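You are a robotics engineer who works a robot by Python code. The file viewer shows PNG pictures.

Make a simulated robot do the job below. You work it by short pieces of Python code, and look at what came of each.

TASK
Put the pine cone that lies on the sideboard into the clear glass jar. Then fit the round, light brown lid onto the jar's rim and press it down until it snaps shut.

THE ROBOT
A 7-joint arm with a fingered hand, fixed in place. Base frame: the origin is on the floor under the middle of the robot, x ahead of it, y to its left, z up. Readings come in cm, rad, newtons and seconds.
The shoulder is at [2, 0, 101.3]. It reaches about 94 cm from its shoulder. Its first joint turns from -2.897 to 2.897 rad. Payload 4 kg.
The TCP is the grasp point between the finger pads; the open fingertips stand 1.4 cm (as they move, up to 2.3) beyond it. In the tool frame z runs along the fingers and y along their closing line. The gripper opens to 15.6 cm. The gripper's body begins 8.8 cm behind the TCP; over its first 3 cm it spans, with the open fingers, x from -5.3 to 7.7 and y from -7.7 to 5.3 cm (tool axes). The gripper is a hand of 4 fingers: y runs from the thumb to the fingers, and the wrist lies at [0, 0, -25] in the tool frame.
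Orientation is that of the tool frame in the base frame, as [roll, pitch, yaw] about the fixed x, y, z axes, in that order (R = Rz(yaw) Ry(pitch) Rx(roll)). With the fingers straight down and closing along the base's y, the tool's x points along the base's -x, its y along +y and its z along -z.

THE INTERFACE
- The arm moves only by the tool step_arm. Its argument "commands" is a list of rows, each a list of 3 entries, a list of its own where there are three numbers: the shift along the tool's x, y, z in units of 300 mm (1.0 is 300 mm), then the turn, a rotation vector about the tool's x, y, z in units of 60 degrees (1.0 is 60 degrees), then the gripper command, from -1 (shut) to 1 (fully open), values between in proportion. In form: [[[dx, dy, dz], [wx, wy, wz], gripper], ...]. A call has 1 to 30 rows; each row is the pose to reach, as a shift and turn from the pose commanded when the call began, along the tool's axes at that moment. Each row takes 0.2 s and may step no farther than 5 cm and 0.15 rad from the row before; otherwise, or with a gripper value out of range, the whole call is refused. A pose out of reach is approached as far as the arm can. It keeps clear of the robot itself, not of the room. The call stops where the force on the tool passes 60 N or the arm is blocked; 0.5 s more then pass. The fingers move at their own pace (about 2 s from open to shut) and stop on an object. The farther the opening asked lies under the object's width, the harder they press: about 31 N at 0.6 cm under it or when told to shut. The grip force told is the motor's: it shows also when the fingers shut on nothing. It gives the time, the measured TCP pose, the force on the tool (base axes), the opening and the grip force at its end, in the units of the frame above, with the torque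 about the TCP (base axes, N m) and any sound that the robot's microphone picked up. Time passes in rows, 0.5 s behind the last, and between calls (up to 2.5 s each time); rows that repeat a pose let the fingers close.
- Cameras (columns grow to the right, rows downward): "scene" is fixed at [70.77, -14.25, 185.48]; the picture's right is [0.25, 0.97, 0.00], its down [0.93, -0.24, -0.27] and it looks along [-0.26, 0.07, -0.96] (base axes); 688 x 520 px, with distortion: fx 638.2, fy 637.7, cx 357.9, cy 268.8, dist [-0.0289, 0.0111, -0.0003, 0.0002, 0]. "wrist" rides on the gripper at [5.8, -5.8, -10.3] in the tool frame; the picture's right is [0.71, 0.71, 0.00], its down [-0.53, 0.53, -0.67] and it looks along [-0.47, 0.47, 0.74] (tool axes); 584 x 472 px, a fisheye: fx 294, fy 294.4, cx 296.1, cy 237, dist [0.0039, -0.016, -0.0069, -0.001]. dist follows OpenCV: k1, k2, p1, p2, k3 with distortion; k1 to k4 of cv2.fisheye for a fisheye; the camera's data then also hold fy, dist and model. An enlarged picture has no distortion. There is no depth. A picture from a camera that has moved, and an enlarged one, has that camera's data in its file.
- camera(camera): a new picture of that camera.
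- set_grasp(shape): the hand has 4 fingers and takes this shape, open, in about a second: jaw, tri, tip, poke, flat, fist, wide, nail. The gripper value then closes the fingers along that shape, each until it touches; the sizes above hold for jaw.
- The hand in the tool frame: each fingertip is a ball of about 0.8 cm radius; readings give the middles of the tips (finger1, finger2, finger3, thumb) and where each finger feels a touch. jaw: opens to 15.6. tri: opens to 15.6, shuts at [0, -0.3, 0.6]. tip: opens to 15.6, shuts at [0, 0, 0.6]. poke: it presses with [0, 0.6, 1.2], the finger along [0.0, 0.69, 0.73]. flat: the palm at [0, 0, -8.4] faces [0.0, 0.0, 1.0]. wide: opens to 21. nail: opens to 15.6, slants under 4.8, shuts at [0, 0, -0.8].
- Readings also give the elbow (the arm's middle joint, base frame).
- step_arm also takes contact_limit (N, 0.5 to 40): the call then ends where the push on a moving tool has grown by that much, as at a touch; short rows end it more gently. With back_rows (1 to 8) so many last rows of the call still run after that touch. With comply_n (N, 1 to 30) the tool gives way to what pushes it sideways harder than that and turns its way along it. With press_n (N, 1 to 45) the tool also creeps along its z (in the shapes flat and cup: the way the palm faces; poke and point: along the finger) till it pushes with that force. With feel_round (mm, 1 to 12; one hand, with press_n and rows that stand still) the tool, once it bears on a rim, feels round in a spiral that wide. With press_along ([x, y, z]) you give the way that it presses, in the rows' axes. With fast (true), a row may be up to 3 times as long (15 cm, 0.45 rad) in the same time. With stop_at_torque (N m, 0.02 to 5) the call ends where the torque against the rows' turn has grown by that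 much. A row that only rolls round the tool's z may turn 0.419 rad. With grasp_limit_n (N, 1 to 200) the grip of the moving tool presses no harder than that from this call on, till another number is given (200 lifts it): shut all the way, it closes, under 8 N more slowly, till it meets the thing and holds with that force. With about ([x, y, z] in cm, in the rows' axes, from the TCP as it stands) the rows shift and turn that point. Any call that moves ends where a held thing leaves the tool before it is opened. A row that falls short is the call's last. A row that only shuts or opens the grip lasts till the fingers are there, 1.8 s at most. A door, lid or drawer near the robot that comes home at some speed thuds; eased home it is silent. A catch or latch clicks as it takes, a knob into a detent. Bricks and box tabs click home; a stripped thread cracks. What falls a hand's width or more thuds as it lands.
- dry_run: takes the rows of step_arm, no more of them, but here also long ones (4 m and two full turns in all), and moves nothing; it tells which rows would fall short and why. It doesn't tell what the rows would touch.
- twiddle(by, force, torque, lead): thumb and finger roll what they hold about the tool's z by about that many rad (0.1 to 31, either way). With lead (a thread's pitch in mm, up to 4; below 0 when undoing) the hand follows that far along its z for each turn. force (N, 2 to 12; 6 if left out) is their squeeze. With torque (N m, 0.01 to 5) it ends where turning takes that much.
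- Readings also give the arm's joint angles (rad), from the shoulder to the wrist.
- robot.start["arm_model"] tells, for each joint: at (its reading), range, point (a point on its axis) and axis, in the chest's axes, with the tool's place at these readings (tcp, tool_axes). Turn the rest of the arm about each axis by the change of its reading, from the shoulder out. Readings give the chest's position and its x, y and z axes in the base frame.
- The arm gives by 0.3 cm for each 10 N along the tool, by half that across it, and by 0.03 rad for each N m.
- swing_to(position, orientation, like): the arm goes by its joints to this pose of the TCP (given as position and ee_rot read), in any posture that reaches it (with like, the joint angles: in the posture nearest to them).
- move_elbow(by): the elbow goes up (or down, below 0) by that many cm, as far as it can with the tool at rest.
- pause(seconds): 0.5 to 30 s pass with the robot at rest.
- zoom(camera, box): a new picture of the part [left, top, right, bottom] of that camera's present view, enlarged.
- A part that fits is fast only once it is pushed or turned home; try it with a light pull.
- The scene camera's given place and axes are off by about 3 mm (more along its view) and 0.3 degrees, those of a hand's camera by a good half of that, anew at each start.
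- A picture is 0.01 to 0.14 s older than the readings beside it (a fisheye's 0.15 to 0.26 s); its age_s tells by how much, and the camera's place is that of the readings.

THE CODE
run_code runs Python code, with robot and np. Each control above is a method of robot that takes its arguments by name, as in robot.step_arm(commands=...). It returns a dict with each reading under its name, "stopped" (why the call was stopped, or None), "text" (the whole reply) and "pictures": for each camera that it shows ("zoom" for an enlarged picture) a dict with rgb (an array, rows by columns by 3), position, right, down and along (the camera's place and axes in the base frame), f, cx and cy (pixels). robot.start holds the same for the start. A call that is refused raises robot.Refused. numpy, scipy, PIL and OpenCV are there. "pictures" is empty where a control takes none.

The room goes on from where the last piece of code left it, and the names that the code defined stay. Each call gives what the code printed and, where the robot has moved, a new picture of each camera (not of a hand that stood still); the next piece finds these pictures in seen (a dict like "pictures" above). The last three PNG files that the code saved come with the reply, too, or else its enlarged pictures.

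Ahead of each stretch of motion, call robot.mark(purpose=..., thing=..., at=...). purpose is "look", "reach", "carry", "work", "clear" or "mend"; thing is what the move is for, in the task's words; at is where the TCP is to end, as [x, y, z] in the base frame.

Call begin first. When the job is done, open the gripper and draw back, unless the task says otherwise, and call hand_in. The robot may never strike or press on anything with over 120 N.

Request:
begin()

```text
The code runs in /workdir/runs/start0.
time_s: 0.0
position: [30.59, -34.78, 117.44]
ee_rot: [-3.142, 0.001, 3.14]
force: [0.5, -0.1, -0.8]
torque: [-0.03, 0.0, 0.02]
opening: 15.59
gripper_force: 0.0
shape: jaw
fingertips: [[8.55, 0.03, 0.65], [0.01, 8.57, 0.6], [-8.6, 0.04, 0.62], [0.01, -8.58, 0.6]]
joint angles: [-1.316, -0.644, -1.473, 1.216, 2.454, -1.909, 1.173]
elbow: [0.52, -19.44, 127.54]
chest position: [-0.03, -0.04, 101.29]
chest axes: [[1.0, 0.0, 0.0], [0.0, 1.0, 0.0], [0.0, 0.0, 1.0]]
at 0 s; pictures: scene, wrist
```

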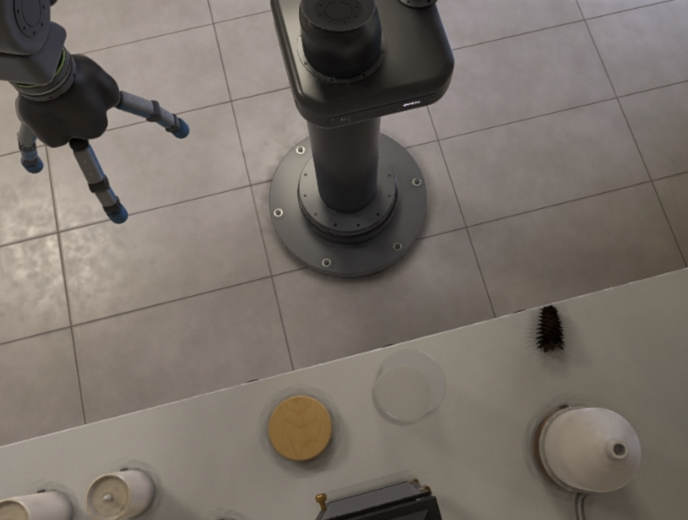

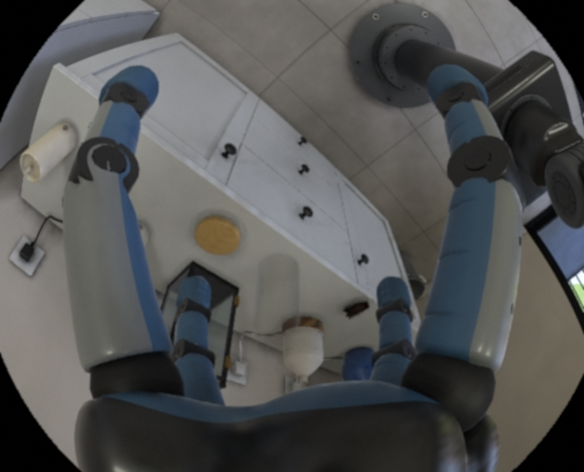

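```python
import numpy as np, cv2
from PIL import Image
print(robot.start.keys())
for k,v in robot.start.items():
    if k not in ('pictures',): print(k, v)
for c,p in robot.start['pictures'].items():
    print(c, {k:(v if k!='rgb' else v.shape) for k,v in p.items()})
z1=robot.zoom(camera='scene', box=[250,330,470,490])
z2=robot.zoom(camera='scene', box=[500,280,600,380])
z3=robot.zoom(camera='wrist', box=[180,200,400,380])
for z in (z1,z2,z3):
    print({k:(v if k!='rgb' else v.shape) for k,v in z['pictures']['zoom'].items()})
```

```text
dict_keys(['stopped', 'text', 'time_s', 'position', 'ee_rot', 'force', 'torque', 'opening', 'gripper_force', 'shape', 'fingertips', 'joint angles', 'elbow', 'chest position', 'chest axes', 'pictures', 'arm_model'])
stopped None
text time_s: 0.0
position: [30.59, -34.78, 117.44]
ee_rot: [-3.142, 0.001, 3.14]
force: [0.5, -0.1, -0.8]
torque: [-0.03, 0.0, 0.02]
opening: 15.59
gripper_force: 0.0
shape: jaw
fingertips: [[8.55, 0.03, 0.65], [0.01, 8.57, 0.6], [-8.6, 0.04, 0.62], [0.01, -8.58, 0.6]]
joint angles: [-1.316, -0.644, -1.473, 1.216, 2.454, -1.909, 1.173]
elbow: [0.52, -19.44, 127.54]
chest position: [-0.03, -0.04, 101.29]
chest axes: [[1.0, 0.0, 0.0], [0.0, 1.0, 0.0], [0.0, 0.0, 1.0]]
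time_s 0.0
position [30.59, -34.78, 117.44]
ee_rot [-3.142, 0.001, 3.14]
force [0.5, -0.1, -0.8]
torque [-0.03, 0.0, 0.02]
opening 15.59
gripper_force 0.0
shape jaw
fingertips [[8.55, 0.03, 0.65], [0.01, 8.57, 0.6], [-8.6, 0.04, 0.62], [0.01, -8.58, 0.6]]
joint angles [-1.316, -0.644, -1.473, 1.216, 2.454, -1.909, 1.173]
elbow [0.52, -19.44, 127.54]
chest position [-0.03, -0.04, 101.29]
chest axes [[1.0, 0.0, 0.0], [0.0, 1.0, 0.0], [0.0, 0.0, 1.0]]
arm_model {'at': [-1.31615, -0.64438, -1.47236, 1.21562, 2.45463, -1.90904, 1.17338], 'range': [[-2.86234, 2.86234], [-1.46608, 2.05949], [-2.56563, 2.56563], [0.03491, 2.56563], [-2.86234, 2.86234], [-2.00713, 0.95993], [-3.00197, 3.00197]], 'point': [[2.0, 0.0, -16.47], [2.0, 0.0, 0.0], [0.52, -5.68, 7.81], [0.73, -19.58, 26.26], [9.06, -25.66, 32.86], [30.59, -34.72, 41.12], [30.6, -34.73, 34.12]], 'axis': [[0.0, 0.0, -1.0], [-0.9677, 0.252, 0.0], [-0.1514, -0.5813, 0.7995], [0.1054, 0.7947, 0.5978], [0.8689, -0.366, 0.3333], [-0.3882, -0.9216, 0.0001], [0.0014, -0.0007, -1.0]], 'slides': [False, False, False, False, False, False, False], 'tcp': [30.62, -34.74, 16.08], 'tool_axes': [[-1.0, 0.0012, -0.0014], [0.0012, 1.0, -0.0007], [0.0014, -0.0007, -1.0]]}
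scene {'position': array([ 70.77, -14.25, 185.48]), 'right': array([0.2477, 0.9688, 0.    ]), 'down': array([ 0.9341, -0.2388, -0.2653]), 'along': array([-0.257 ,  0.0657, -0.9642]), 'f': 638.2, 'cx': 357.9, 'cy': 268.8, 'fy': 637.7, 'dist': array([-0.0289,  0.0111, -0.0003,  0.0002,  0.    ]), 'model': 'radial', 'age_s': 0.075, 'rgb': (520, 688, 3)}
wrist {'position': array([ 24.64, -40.53, 127.68]), 'right': array([-0.7068,  0.7074, -0.0017]), 'down': array([0.5259, 0.527 , 0.6675]), 'along': array([ 0.4731,  0.4709, -0.7446]), 'f': 294.0, 'cx': 296.1, 'cy': 237.0, 'fy': 294.4, 'dist': array([ 0.0039, -0.016 , -0.0069, -0.001 ]), 'model': 'fisheye', 'age_s': 0.242, 'rgb': (472, 584, 3)}
{'position': array([ 70.77, -14.25, 185.48]), 'right': array([0.2477, 0.9688, 0.    ]), 'down': array([ 0.9341, -0.2388, -0.2653]), 'along': array([-0.257 ,  0.0657, -0.9642]), 'f': 1987.3, 'cx': 337.3, 'cy': -183.7, 'age_s': 0.075, 'rgb': (516, 688, 3)}
{'position': array([ 70.77, -14.25, 185.48]), 'right': array([0.2477, 0.9688, 0.    ]), 'down': array([ 0.9341, -0.2388, -0.2653]), 'along': array([-0.257 ,  0.0657, -0.9642]), 'f': 3274.5, 'cx': -645.1, 'cy': -57.8, 'age_s': 0.075, 'rgb': (516, 688, 3)}
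{'position': array([ 24.64, -40.53, 127.68]), 'right': array([-0.7068,  0.7074, -0.0017]), 'down': array([0.5259, 0.527 , 0.6675]), 'along': array([ 0.4731,  0.4709, -0.7446]), 'f': 678.7, 'cx': 309.8, 'cy': 146.2, 'age_s': 0.242, 'rgb': (584, 584, 3)}
at 0 s; pictures: 002_zoom.png, 003_zoom.png, 004_zoom.png
```

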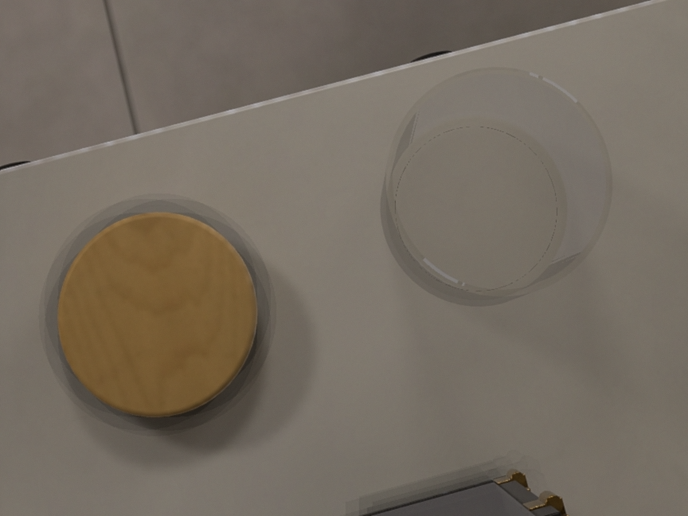

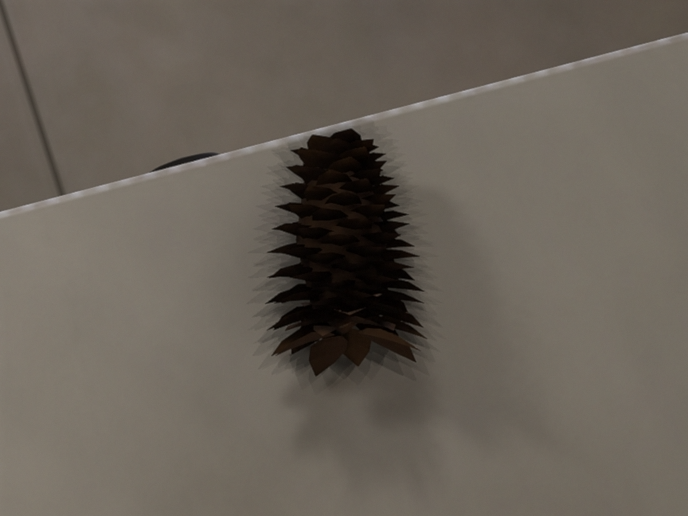

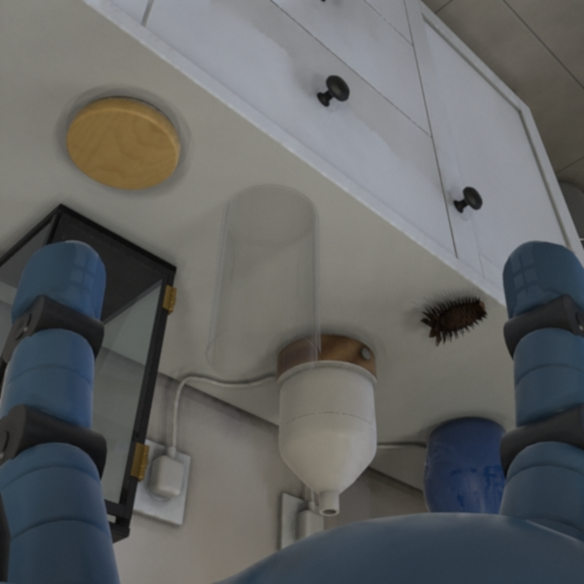

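```python
def Z(cam, box):
    return robot.zoom(camera=cam, box=box)['pictures']['zoom']
def ray(p,u,v):
    if p.get('model')=='fisheye':
        K=np.array([[p['f'],0,p['cx']],[0,p['fy'],p['cy']],[0,0,1]])
        x=(u-p['cx'])/p['f']; y=(v-p['cy'])/p['fy']
        rd=np.hypot(x,y); k=p['dist']; th=rd
        for _ in range(20):
            th=rd/(1+k[0]*th**2+k[1]*th**4+k[2]*th**6+k[3]*th**8)
        d=np.sin(th)*(x*p['right']+y*p['down'])/max(rd,1e-9)+np.cos(th)*p['along']
    elif p.get('model')=='radial':
        K=np.array([[p['f'],0,p['cx']],[0,p['fy'],p['cy']],[0,0,1]])
        x,y=cv2.undistortPoints(np.array([[[u,v]]],float),K,np.array(p['dist']))[0,0]
        d=x*p['right']+y*p['down']+p['along']
    else:
        d=(u-p['cx'])/p['f']*p['right']+(v-p['cy'])/p['f']*p['down']+p['along']
    return np.array(p['position'],float), d/np.linalg.norm(d)
def proj(p,X):
    X=np.atleast_2d(X)-p['position']
    x=X@p['right'];y=X@p['down'];z=X@p['along']
    if p.get('model')=='fisheye':
        r=np.hypot(x,y); th=np.arctan2(r,z); k=p['dist']
        td=th*(1+k[0]*th**2+k[1]*th**4+k[2]*th**6+k[3]*th**8)
        return np.c_[p['cx']+p['f']*td*x/r, p['cy']+p['fy']*td*y/r]
    if p.get('model')=='radial':
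        a=x/z;b=y/z;r2=a*a+b*b;k1,k2,p1,p2,k3=p['dist']
        s=1+k1*r2+k2*r2**2+k3*r2**3
        return np.c_[p['cx']+p['f']*(a*s+2*p1*a*b+p2*(r2+2*a*a)), p['cy']+p['fy']*(b*s+p1*(r2+2*b*b)+2*p2*a*b)]
    return np.c_[p['cx']+p['f']*x/z, p['cy']+p['f']*y/z]
def atz(p,u,v,z):
    o,d=ray(p,u,v); return o+d*(z-o[2])/d[2]
def tri(*rs):
    A=np.zeros((3,3));b=np.zeros(3)
    for o,d in rs:
        M=np.eye(3)-np.outer(d,d);A+=M;b+=M@o
    X=np.linalg.solve(A,b)
    return X,[np.linalg.norm((np.eye(3)-np.outer(d,d))@(X-o)) for o,d in rs]
def enh(p,name,lo=1,hi=99.5,s=1.5,gamma=1):
    a=p['rgb'].astype(float); l,h=np.percentile(a,[lo,hi])
    a=np.clip((a-l)/(h-l),0,1)**gamma*255
    a=cv2.resize(a.astype(np.uint8),None,fx=s,fy=s,interpolation=cv2.INTER_CUBIC)
    Image.fromarray(a).save(name); return a
Z1,Z2,Z3=[z['pictures']['zoom'] for z in (z1,z2,z3)]
print('lid',tri(ray(Z1,157,314),ray(Z3,122,148)))
print('cone',tri(ray(Z2,345,255),ray(Z3,455,318)))
print('jar bottom',tri(ray(Z1,477,208),ray(Z3,271,218)))
print('jar top',tri(ray(Z1,500,180),ray(Z3,263,350)))
SJ=Z('scene',[355,340,465,430]); WJ=Z('wrist',[240,245,320,345]); WL=Z('wrist',[185,205,250,270])
enh(SJ,'a.png',s=1.5);enh(WJ,'b.png',s=1.5);enh(WL,'c.png',s=1.5)
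for p in (SJ,WJ,WL): print(p['f'],p['cx'],p['cy'],p['rgb'].shape)
```

```text
lid (array([ 66.33457285, -22.89688601,  81.27890413]), [np.float64(0.39363139324300067), np.float64(0.3936313932430149)])
cone (array([61.23857768, 20.89869877, 81.13157733]), [np.float64(0.3561182595095619), np.float64(0.3561182595095641)])
jar bottom (array([65.17555358, -5.47485602, 79.49462342]), [np.float64(0.32699521026052947), np.float64(0.3269952102605227)])
jar top (array([65.11755787, -5.50481249, 95.15739673]), [np.float64(0.35770387558368416), np.float64(0.3577038755836847)])
3639.1 46.1 -406.5 (516, 688, 3)
1612.3 386.2 -43.7 (584, 584, 3)
2178.6 898.4 287.9 (584, 584, 3)
at 0 s; pictures: a.png, b.png, c.png
```

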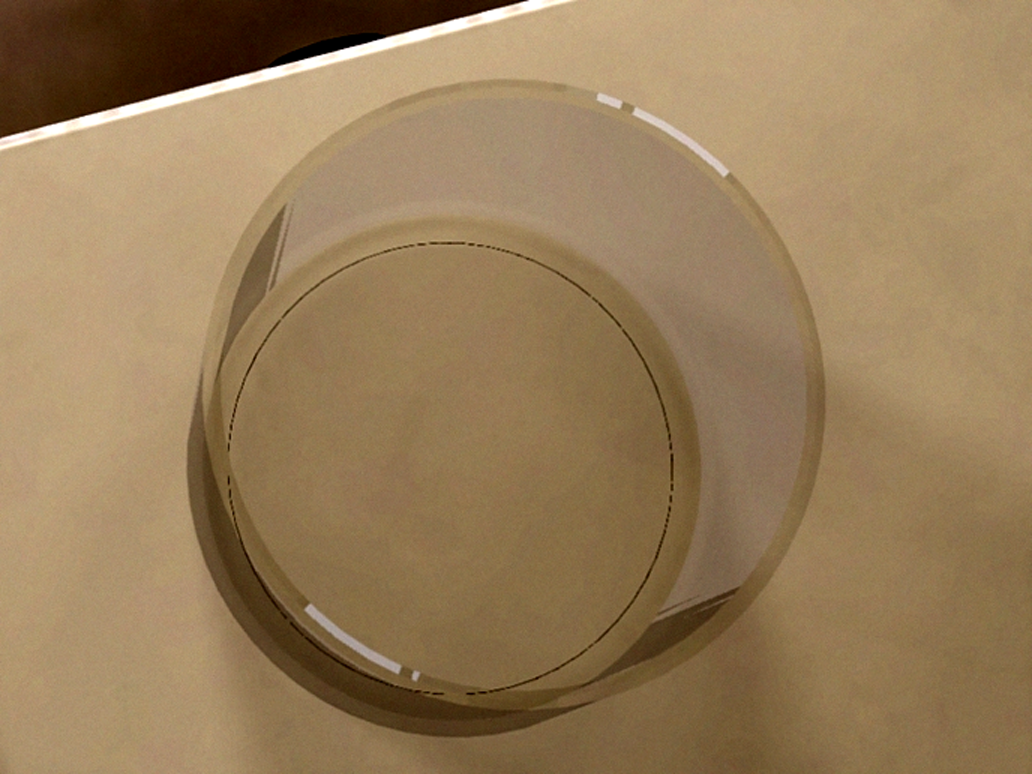

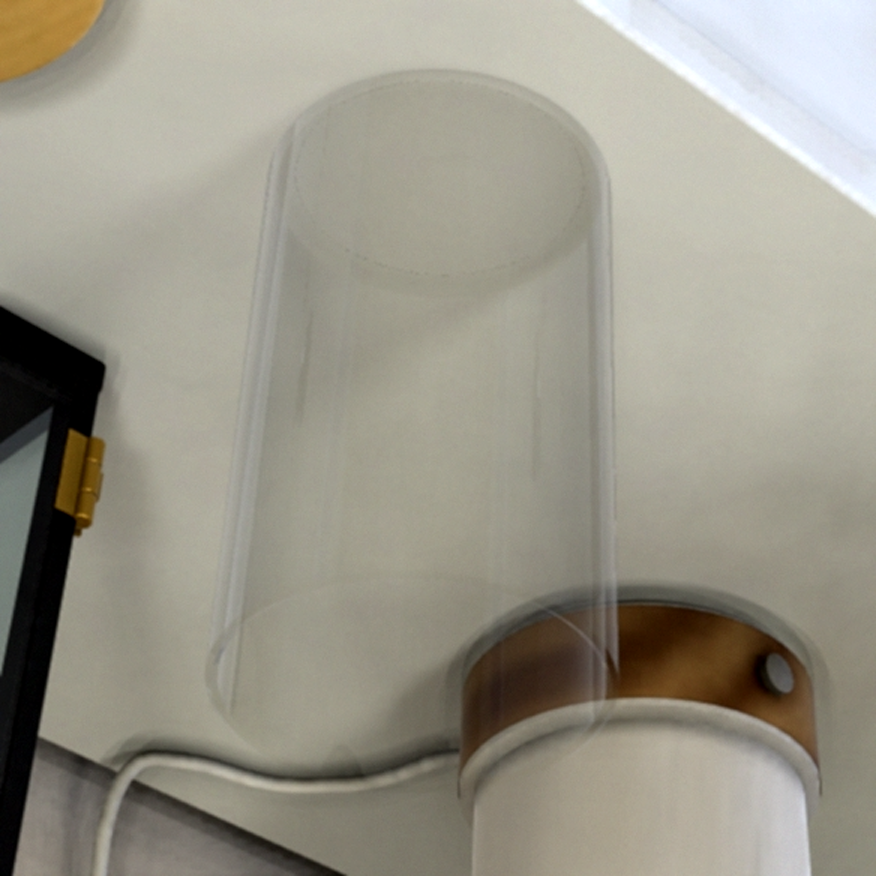

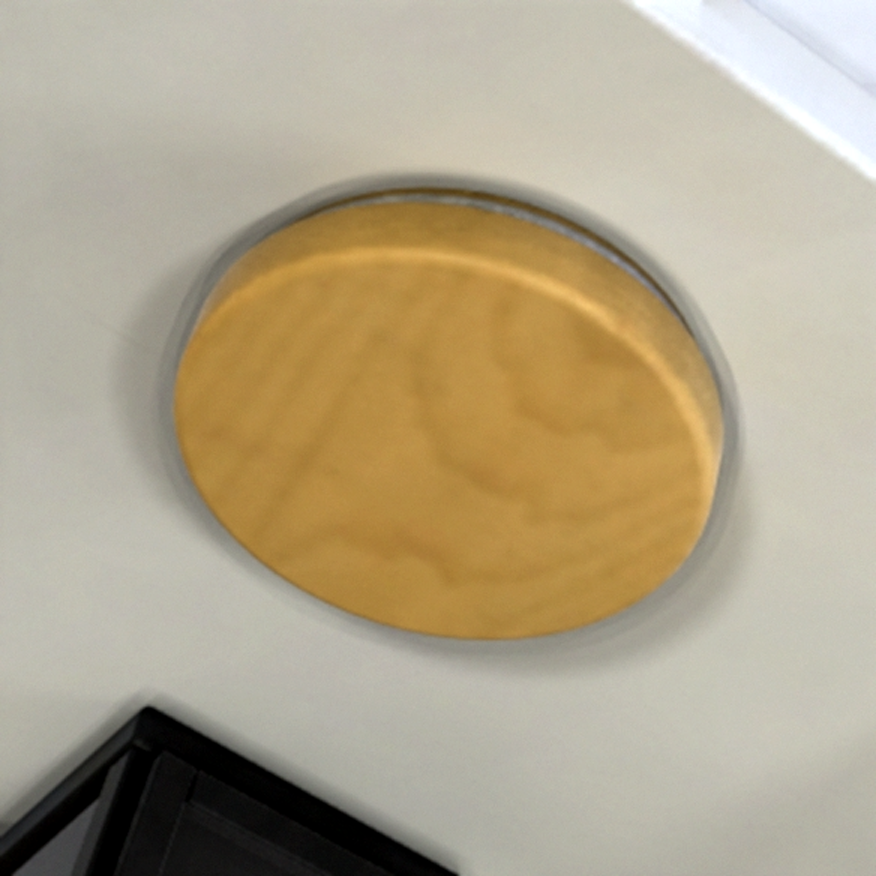

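```python
from scipy.optimize import least_squares
def S(pts,s=1.5): return (np.array(pts,float)+0.5)/s-0.5
def fitc(obs,x0,fixz=None):
    def res(x):
        z=x[2] if fixz is None else fixz
        out=[]
        for p,pts in obs:
            for u,v in pts:
                P=atz(p,u,v,z); out.append(np.hypot(P[0]-x[0],P[1]-x[1])-x[3])
        if fixz is not None: out.append(x[2]-fixz)
        return out
    r=least_squares(res,x0); return np.round(r.x,2), np.round(np.std(r.fun),3)
jt_s=S([(505,79),(825,385),(202,400),(530,709),(732,173),(600,92),(285,178),(740,603)])
jt_w=S([(206,680),(235,622),(310,588),(420,574),(545,603),(618,680),(590,738),(235,738)])
print('jar top',fitc([(SJ,jt_s),(WJ,jt_w)],[65,-5.5,95,5]))
jb_s=S([(450,242),(672,468),(228,468),(455,694),(600,304),(290,620),(300,300),(610,625)])
jb_w=S([(440,79),(295,175),(584,185),(440,275),(350,256),(530,255),(340,108),(540,114)])
print('jar floor',fitc([(SJ,jb_s),(WJ,jb_w)],[65,-5.5,80,4]))
SL=Z('scene',[255,385,345,470]); enh(SL,'a.png')
WC=Z('wrist',[335,285,385,335]); enh(WC,'b.png',gamma=0.6)
enh(Z2,'c.png',gamma=0.6)
for p in (SL,WC): print(p['f'],p['cx'],p['cy'],p['rgb'].shape)
```

```text
jar top (array([65.1 , -5.64, 96.  ,  5.08]), np.float64(0.221))
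jar floor (array([65.14, -5.54, 79.21,  4.26]), np.float64(0.27))
3840.2 693.6 -700.5 (516, 688, 3)
2178.6 -207.8 -277.5 (584, 584, 3)
at 0 s; pictures: a.png, b.png, c.png
```

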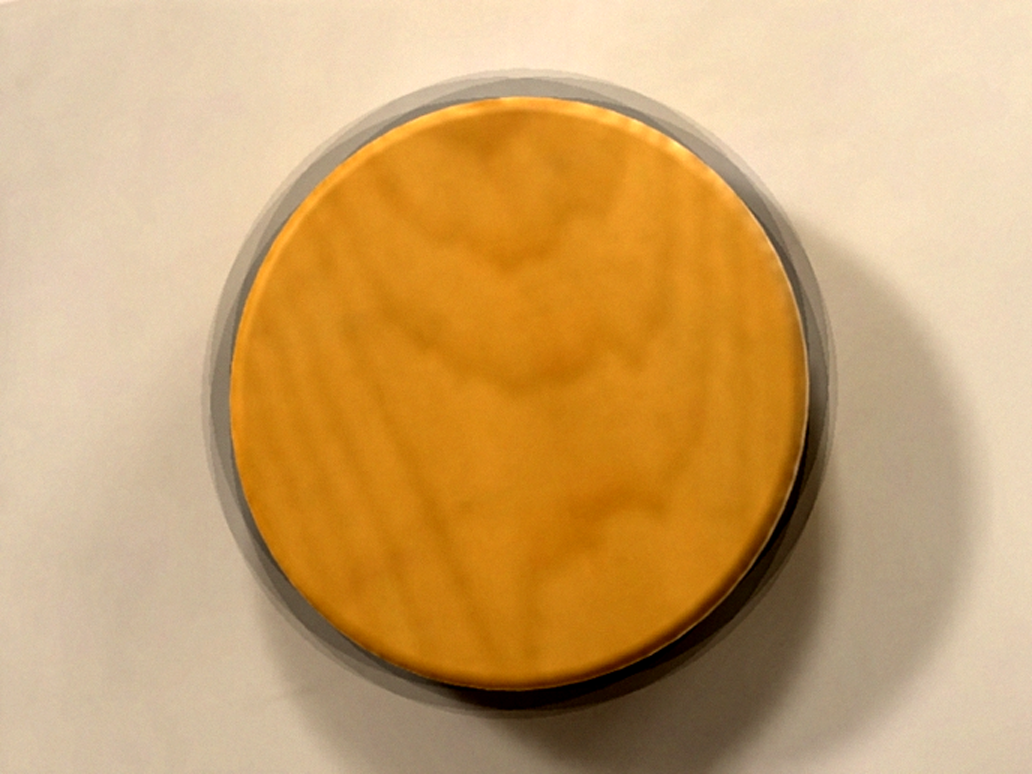

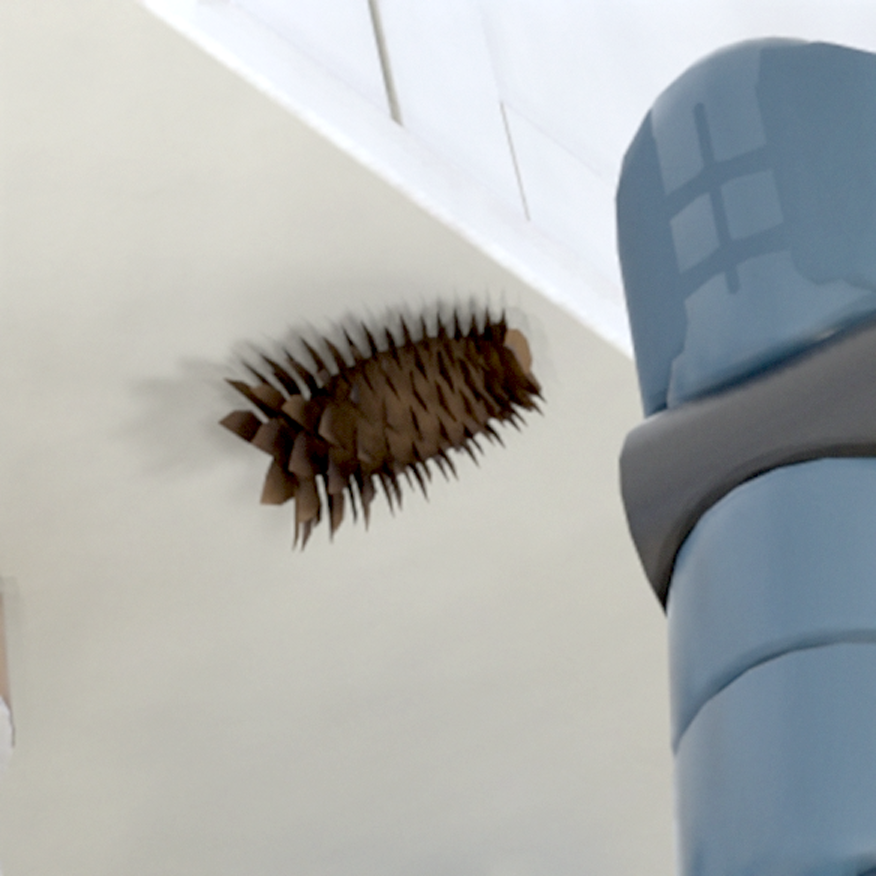

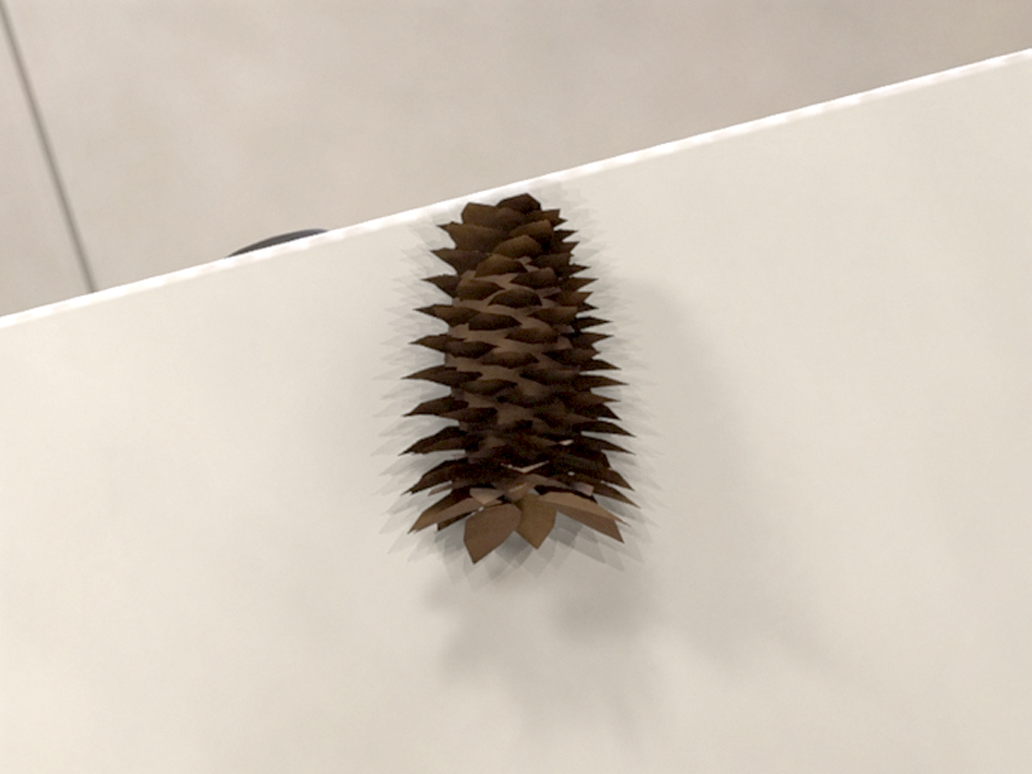

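```python
lt_s=S([(520,96),(230,400),(808,390),(515,691),(320,185),(725,183),(312,605),(720,600)])
lt_w=S([(175,402),(222,520),(340,610),(480,639),(620,610),(700,535),(430,252),(580,300),(690,405),(260,282)])
print('lid top',fitc([(SL,lt_s),(WL,lt_w)],[66,-23,81,5]))
print('lid top scene only',fitc([(SL,lt_s)],[66,-23,81,5],81.3))
for z in (79,81):
    print(z,[np.round(atz(Z2,*S([q])[0],z),2) for q in [(512,200),(520,535),(402,378),(628,382),(402,452),(637,436)]])
print('tip',tri(ray(Z2,*S([(510,205)])[0]),ray(WC,*S([(520,355)])[0])))
print('base',tri(ray(Z2,*S([(518,510)])[0]),ray(WC,*S([(290,440)])[0])))
sc=robot.start['pictures']['scene']; wr=robot.start['pictures']['wrist']
# edge of sideboard
for z in (79,):
    print([np.round(atz(sc,u,v,z),1) for u,v in [(0,446),(250,382),(500,317),(687,268)]])
print('diffuser top',tri(ray(sc,619,450),ray(Z3,329,508)))
print('diffuser base',atz(sc,575,447,81))
print('lantern corner', tri(ray(Z1,520,480),ray(Z3,170,297)), tri(ray(Z1,552,503),ray(Z3,142,460)))
SA=Z('scene',[280,440,480,520]); enh(SA,'a.png')
WA=Z('wrist',[130,200,400,470]); enh(WA,'b.png')
```

```text
lid top (array([ 66.32, -22.84,  81.66,   5.01]), np.float64(0.256))
lid top scene only (array([ 66.13, -22.52,  81.3 ,   5.05]), np.float64(0.014))
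79 [array([56.87, 23.09, 79.  ]), array([63.96, 20.85, 79.  ]), array([60.05, 19.46, 79.  ]), array([61.36, 24.23, 79.  ]), array([61.6 , 18.94, 79.  ]), array([62.54, 24.03, 79.  ])]
81 [array([57.13, 22.39, 81.  ]), array([64.09, 20.19, 81.  ]), array([60.25, 18.83, 81.  ]), array([61.54, 23.51, 81.  ]), array([61.77, 18.32, 81.  ]), array([62.69, 23.31, 81.  ])]
tip (array([57.64794189, 21.94945959, 80.79292025]), [np.float64(0.5965467116130029), np.float64(0.596546711612999)])
base (array([63.76748203, 20.0779924 , 81.13828297]), [np.float64(0.2606455859247579), np.float64(0.2606455859247649)])
[array([ 56.9, -70.7,  79. ]), array([ 56.8, -29.1,  79. ]), array([56.6, 14.3, 79. ]), array([56.5, 48.6, 79. ])]
diffuser top (array([80.45262917, 18.75483804, 98.03754973]), [np.float64(0.38878445536241607), np.float64(0.38878445536241546)])
diffuser base [79.83872045 18.92937933 81.        ]
lantern corner (array([78.54988147, -7.47770085, 83.79418609]), [np.float64(0.5453282844328547), np.float64(0.5453282844328521)]) (array([ 78.33186526,  -7.57291273, 101.35044933]), [np.float64(0.3737129193078471), np.float64(0.3737129193078572)])
at 0 s; pictures: a.png, b.png
```

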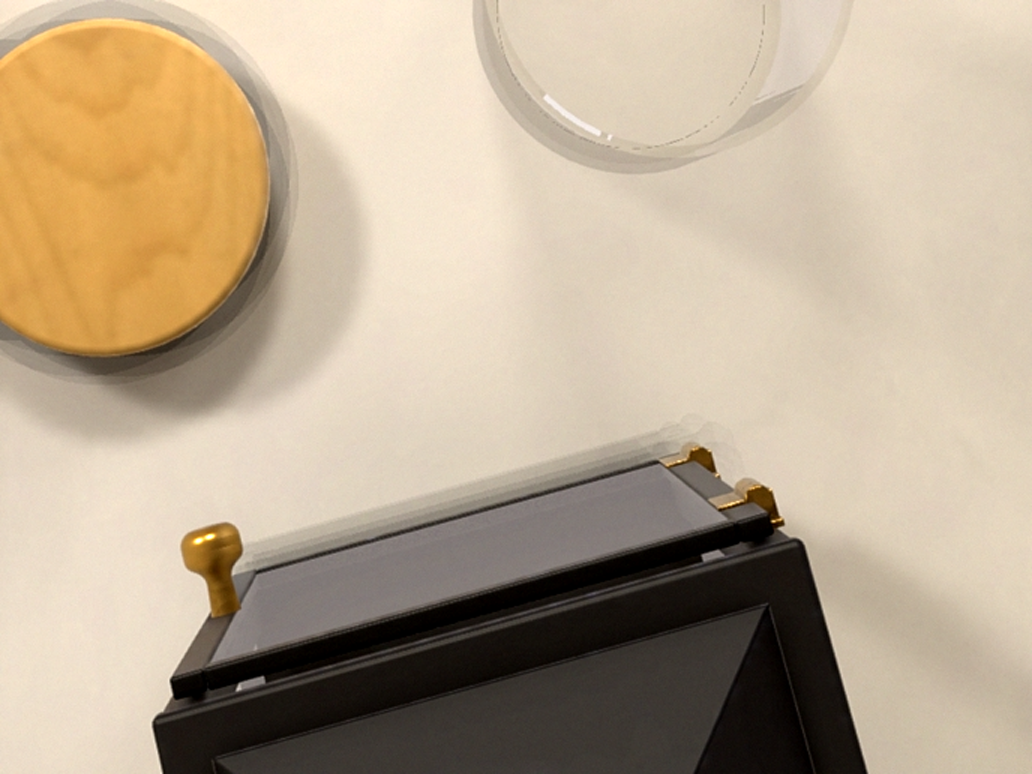

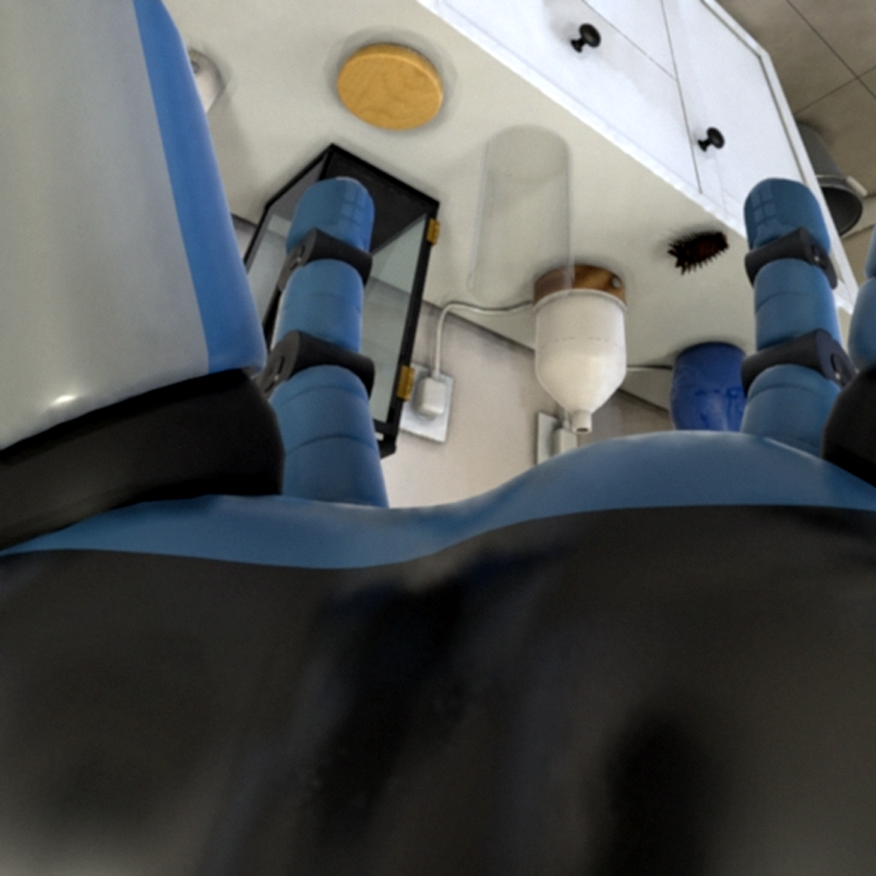

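```python
from scipy.spatial.transform import Rotation as Rot, Slerp
from scipy.interpolate import CubicSpline, PchipInterpolator
def Rm(e): return Rot.from_euler('xyz',e).as_matrix()
R0=np.diag([-1.,1,-1])
def ori(yaw,tilt):  # degrees: heading, tilt of the fingers forward from straight down
    return Rot.from_euler('z',yaw,degrees=True).as_matrix()@Rot.from_euler('y',-tilt,degrees=True).as_matrix()@R0
st={'p':np.array(robot.start['position']),'R':Rm(robot.start['ee_rot'])}
def gv(opening): return float(np.clip(opening/15.6*2-1,-1,1))
def mkrows(poses,p0=None,R0_=None):
    p0=st['p'] if p0 is None else p0; Rr=st['R'] if R0_ is None else R0_
    rows=[]
    for p,R,g in poses:
        d=Rr.T@(np.array(p)-p0)/30; w=Rot.from_matrix(Rr.T@R).as_rotvec()/np.radians(60)
        rows.append([[float(a) for a in d],[float(a) for a in w],float(g)])
    return rows
def show(r):
    print({k:v for k,v in r.items() if k not in('pictures','text','chest position','chest axes')})
def go(poses,**kw):
    r=robot.step_arm(commands=mkrows(poses),**kw)
    if r['stopped'] is None and not any(k in kw for k in('press_n','comply_n')):
        st['p']=np.array(poses[-1][0],float); st['R']=poses[-1][1]
    else:
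        st['p']=np.array(r['position']); st['R']=Rm(r['ee_rot'])
    st['r']=r; print(r['text']); return r
def ease(n):
    t=np.arange(1,n+1)/n
    a=0.25
    s=np.where(t<a,t*t/(2*a),np.where(t>1-a,1-a-(1-t)**2/(2*a),t-a/2))/(1-a)
    return s
def bez(P,s):
    P=[np.array(p,float) for p in P]
    while len(P)>1: P=[(1-s)*a+s*b for a,b in zip(P[:-1],P[1:])]
    return P[0]
def chk(poses):
    ps=[st['p']]+[np.array(p[0]) for p in poses]; Rs=[st['R']]+[p[1] for p in poses]
    print(len(poses),'rows; max step',max(np.linalg.norm(a-b) for a,b in zip(ps[:-1],ps[1:])).round(2),
      max(Rot.from_matrix(a.T@b).magnitude() for a,b in zip(Rs[:-1],Rs[1:])).round(3))
robot.mark(purpose='reach',thing='pine cone',at=[58.6,21.9,80.9])
r=robot.set_grasp(shape='tip'); print(r['text'])
Rg=ori(-16,68); print(Rg.round(2))
G=np.array([58.6,21.9,80.9]); pre=G-7*Rg[:,2]+[0,0,1]
sl=Slerp([0,1],Rot.from_matrix([st['R'],Rg]))
poses=[(bez([st['p'],[42,-5,108],[46,22,93],pre],s),sl(s).as_matrix(),1) for s in ease(26)]
chk(poses)
print(robot.dry_run(commands=mkrows(poses+[(G,Rg,1)]))['text'])
H=Z('scene',[0,40,220,240]); enh(H,'a.png',gamma=0.7)
```

```text
time_s: 0.9
position: [30.59, -34.78, 117.44]
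ee_rot: [-3.142, 0.001, 3.14]
force: [0.0, -0.2, -0.5]
torque: [0.03, -0.04, 0.0]
opening: 15.6
gripper_force: 0.0
shape: tip
fingertips: [[11.23, -0.02, -0.9], [0.01, 8.57, 0.6], [-11.2, 0.0, -0.92], [0.01, -8.58, 0.6]]
joint angles: [-1.316, -0.644, -1.473, 1.216, 2.454, -1.909, 1.173]
elbow: [0.52, -19.44, 127.54]
chest position: [-0.03, -0.04, 101.29]
chest axes: [[1.0, 0.0, 0.0], [0.0, 1.0, 0.0], [0.0, 0.0, 1.0]]
[[-0.36  0.28  0.89]
 [ 0.1   0.96 -0.26]
 [-0.93  0.   -0.37]]
Traceback (most recent call last):
  File "code5", line 45, in <module>
    chk(poses)
    ~~~^^^^^^^
  File "code5", line 38, in chk
    max(Rot.from_matrix(a.T@b).magnitude() for a,b in zip(Rs[:-1],Rs[1:])).round(3))
    ^^^^^^^^^^^^^^^^^^^^^^^^^^^^^^^^^^^^^^^^^^^^^^^^^^^^^^^^^^^^^^^^^^^^^^^^^^^^
AttributeError: 'float' object has no attribute 'round'
at 1 s; pictures: scene, wrist
```

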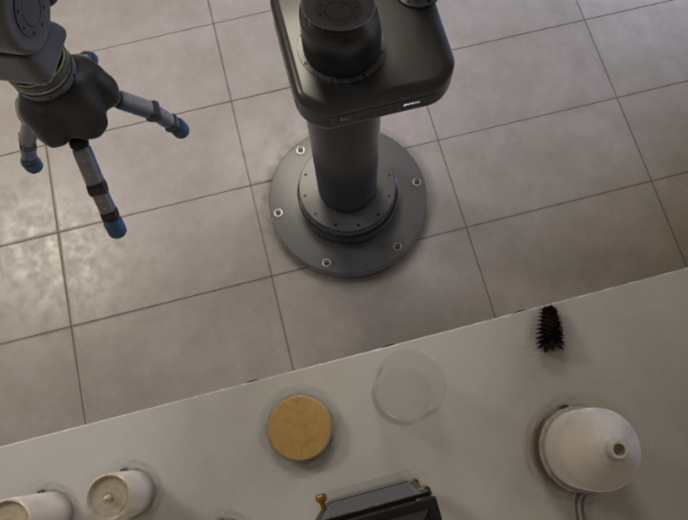

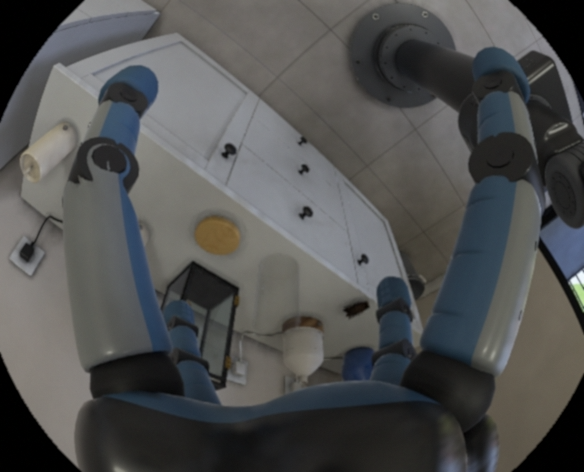

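```python
def chk(poses):
    ps=[st['p']]+[np.array(p[0]) for p in poses]; Rs=[st['R']]+[p[1] for p in poses]
    print(len(poses),'rows; max step',round(max(np.linalg.norm(a-b) for a,b in zip(ps[:-1],ps[1:])),2),
      round(max(Rot.from_matrix(a.T@b).magnitude() for a,b in zip(Rs[:-1],Rs[1:])),3))
print('knob',tri(ray(Z2,187,165),ray(Z3,472,197)), tri(ray(Z1,432,60),ray(Z3,338,88)))
chk(poses)
print(robot.dry_run(commands=mkrows(poses+[(G,Rg,1)]))['text'])
H=Z('scene',[0,40,220,240]); enh(H,'a.png',gamma=0.7)
```

```text
knob (array([55.27794423, 21.51866702, 64.88601702]), [np.float64(0.7153216761545876), np.float64(0.7153216761545619)]) (array([55.34717251, -4.7094186 , 65.35269192]), [np.float64(0.5183414641918106), np.float64(0.5183414641918136)])
26 rows; max step 4.77 0.062
would fall short: row 16, 17, 18, 19, 20, 21, 22, 23, 24, 25, 26, 27 (row 16: joint 7 at its end (1 is at the shoulder); short by 2.0 cm and 0.035 rad; another posture of the arm reaches the last pose)
fingertips at the last pose, as now bent (base frame): [[53.8, 23.3, 70.8], [61.5, 30.0, 80.6], [61.9, 21.0, 91.5], [56.8, 13.5, 80.6]]
at 1 s; pictures: scene, wrist, a.png
```

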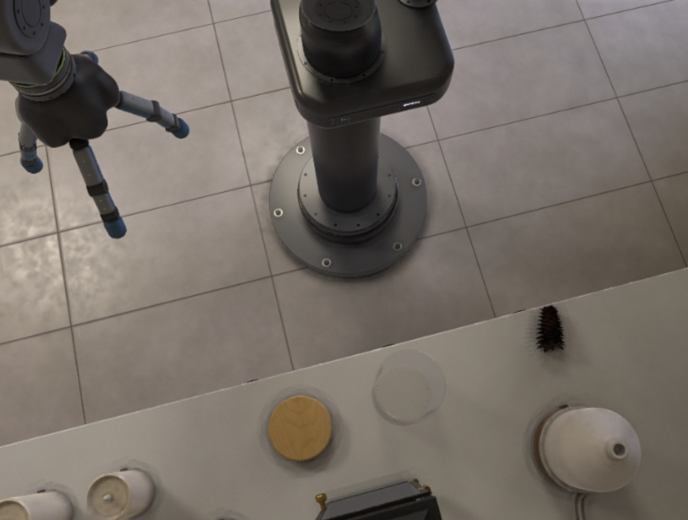

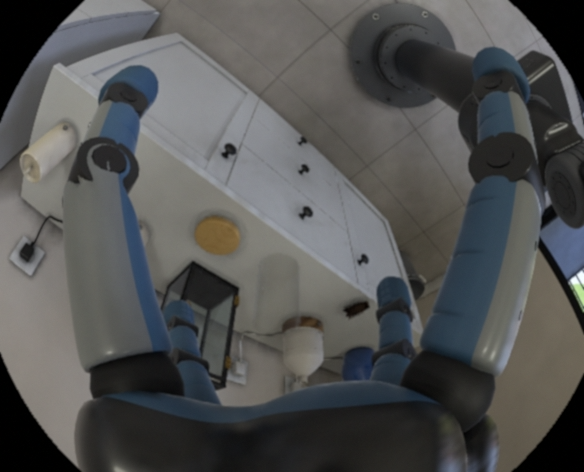

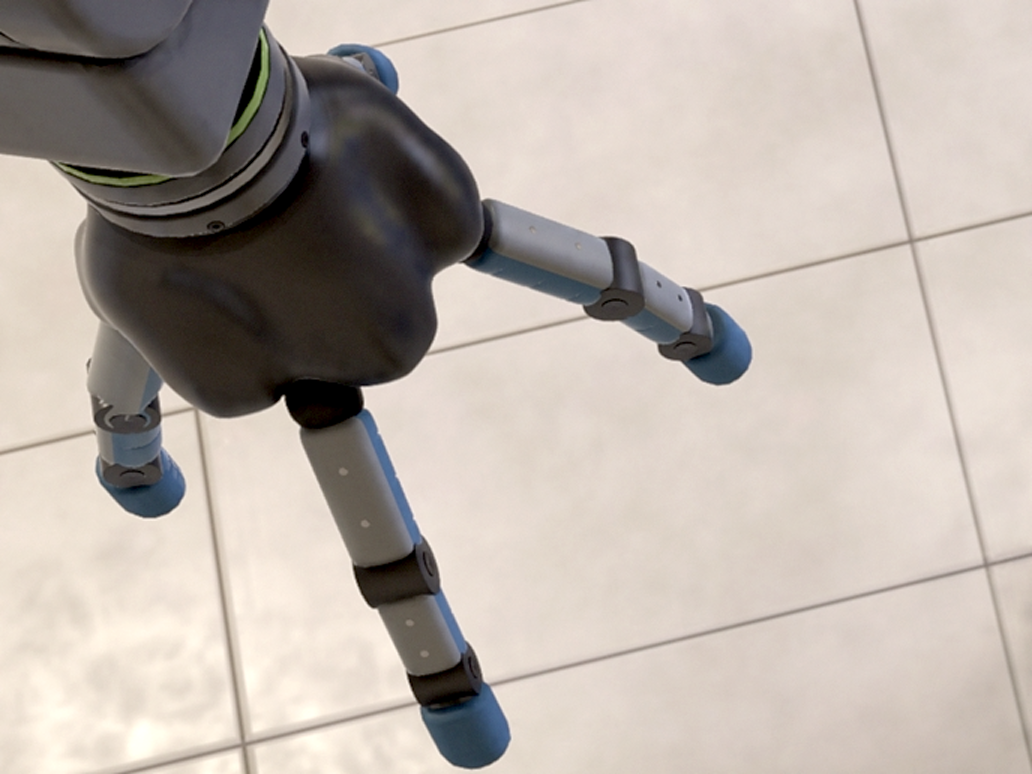

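```python
AM=robot.start['arm_model']; CH=np.array([0,0,101.3])
def fk(q):
    T=np.eye(4); pts=[];axs=[]
    for i in range(7):
        a=np.array(AM['axis'][i]);a/=np.linalg.norm(a);p=np.array(AM['point'][i])
        pts.append(T[:3,:3]@p+T[:3,3]+CH); axs.append(T[:3,:3]@a)
        R=Rot.from_rotvec(a*(q[i]-AM['at'][i])).as_matrix()
        M=np.eye(4);M[:3,:3]=R;M[:3,3]=p-R@p;T=T@M
    return T[:3,:3]@np.array(AM['tcp'])+T[:3,3]+CH, T[:3,:3]@np.array(AM['tool_axes']).T, pts, axs
RG=np.array(AM['range'])
def ik(p,R,q0,it=60):
    q=np.array(q0,float)
    for _ in range(it):
        pp,RR,pts,axs=fk(q)
        e=np.r_[(p-pp)/30,Rot.from_matrix(R@RR.T).as_rotvec()]
        if np.linalg.norm(e)<1e-4: break
        J=np.array([np.r_[np.cross(a,pp-x)/30,a] for a,x in zip(axs,pts)]).T
        q=q+J.T@np.linalg.solve(J@J.T+1e-4*np.eye(6),e)*0.8
    return q,np.linalg.norm(e)
def sim(poses,q0,every=3):
    q=np.array(q0)
    for i,(p,R,g) in enumerate(poses):
        q,e=ik(np.array(p),R,q)
        if i%every==0 or i==len(poses)-1: print(i+1,q.round(2),round(e,3),fk(q)[2][3].round(0))
    return q
q0=r['joint angles']
sim(poses,q0)
def rollz(a): return Rot.from_euler('z',a,degrees=True).as_matrix()
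for roll in (180,-180):
    sl=Slerp([0,1],Rot.from_matrix([st['R'],Rg]))
    ps=[(bez([st['p'],[42,-5,108],[46,22,93],pre],s),sl(s).as_matrix()@rollz(roll*s),1) for s in ease(29)]
    print('roll',roll); chk(ps); sim(ps,q0,4)
    print(robot.dry_run(commands=mkrows(ps+[(G,ps[-1][1],1)]))['text'])
```

```text
1 [-1.31 -0.64 -1.46  1.23  2.46 -1.9   1.18] 0.0 [  1. -19. 128.]
4 [-1.15 -0.61 -1.31  1.45  2.55 -1.74  1.32] 0.0 [ -2. -18. 129.]
7 [-0.95 -0.6  -0.99  1.83  2.61 -1.43  1.62] 0.0 [ -5. -15. 129.]
10 [-0.89 -0.55 -0.74  2.14  2.57 -1.07  2.01] 0.0 [ -5. -13. 131.]
13 [-0.87 -0.34 -0.5   2.3   2.42 -0.73  2.5 ] 0.0 [ -2.  -7. 133.]
16 [-0.84 -0.04 -0.26  2.33  1.97 -0.59  3.25] 0.0 [  4.   1. 134.]
19 [-0.93  0.28 -0.19  2.24  1.57 -0.71  3.88] 0.0 [ 10.  10. 132.]
22 [-0.98  0.53 -0.19  2.13  1.41 -0.86  4.18] 0.0 [ 13.  16. 128.]
25 [-1.    0.64 -0.19  2.07  1.36 -0.93  4.28] 0.0 [ 15.  18. 125.]
26 [-1.    0.64 -0.2   2.07  1.36 -0.93  4.28] 0.0 [ 15.  19. 125.]
roll 180
29 rows; max step 4.33 0.165
1 [-1.31 -0.64 -1.47  1.22  2.46 -1.9   1.19] 0.0 [  1. -19. 128.]
5 [-1.08 -0.55 -1.29  1.51  2.62 -1.68  1.56] 0.0 [ -2. -16. 130.]
9 [-0.72 -0.48 -0.81  1.95  2.75 -1.24  2.4 ] 0.0 [ -6. -11. 131.]
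13 [-0.55 -0.38 -0.36  2.25  2.71 -0.8   3.45] 0.0 [ -5.  -6. 133.]
17 [-0.35 -0.12  0.16  2.33  2.18 -0.55  4.92] 0.0 [  2.   0. 134.]
21 [-0.46  0.27  0.3   2.25  1.52 -0.81  6.36] 0.0 [ 12.   6. 132.]
25 [-0.55  0.57  0.29  2.11  1.29 -1.08  7.13] 0.0 [ 19.  12. 127.]
29 [-0.57  0.66  0.27  2.07  1.23 -1.16  7.35] 0.0 [ 21.  13. 125.]
would fall short: row 12, 13, 14, 15, 16, 17, 18, 19, 20, 21, 22, 23, 24, 25, 26, 27, 28, 29, 30 (row 12: joint 5, 7 at its end (1 is at the shoulder); short by 0.8 cm and 0.035 rad; another posture of the arm reaches the last pose)
fingertips at the last pose, as now bent (base frame): [[61.9, 21.0, 91.5], [56.8, 13.5, 80.6], [53.8, 23.3, 70.8], [61.5, 30.0, 80.6]]
roll -180
29 rows; max step 4.33 0.144
1 [-1.31 -0.64 -1.46  1.22  2.46 -1.9   1.17] 0.0 [  1. -20. 128.]
5 [-1.14 -0.65 -1.23  1.51  2.51 -1.73  1.15] 0.0 [ -3. -19. 128.]
9 [-1.1  -0.74 -0.93  1.95  2.44 -1.4   1.12] 0.0 [ -5. -19. 127.]
13 [-1.27 -0.63 -0.85  2.25  2.25 -1.04  1.11] 0.0 [ -1. -17. 129.]
17 [-1.45 -0.19 -0.88  2.33  1.99 -0.69  1.19] 0.0 [  4.  -4. 134.]
21 [-1.51  0.36 -0.83  2.24  1.71 -0.52  1.32] 0.0 [  6.  14. 131.]
25 [-1.5   0.72 -0.76  2.11  1.58 -0.57  1.26] 0.0 [  6.  23. 124.]
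29 [-1.49  0.82 -0.75  2.07  1.56 -0.6   1.19] 0.0 [  7.  25. 122.]
every row is in reach
fingertips at the last pose, as now bent (base frame): [[61.9, 21.0, 91.5], [56.8, 13.5, 80.6], [53.8, 23.3, 70.8], [61.5, 30.0, 80.6]]
at 1 s; pictures: scene, wrist
```

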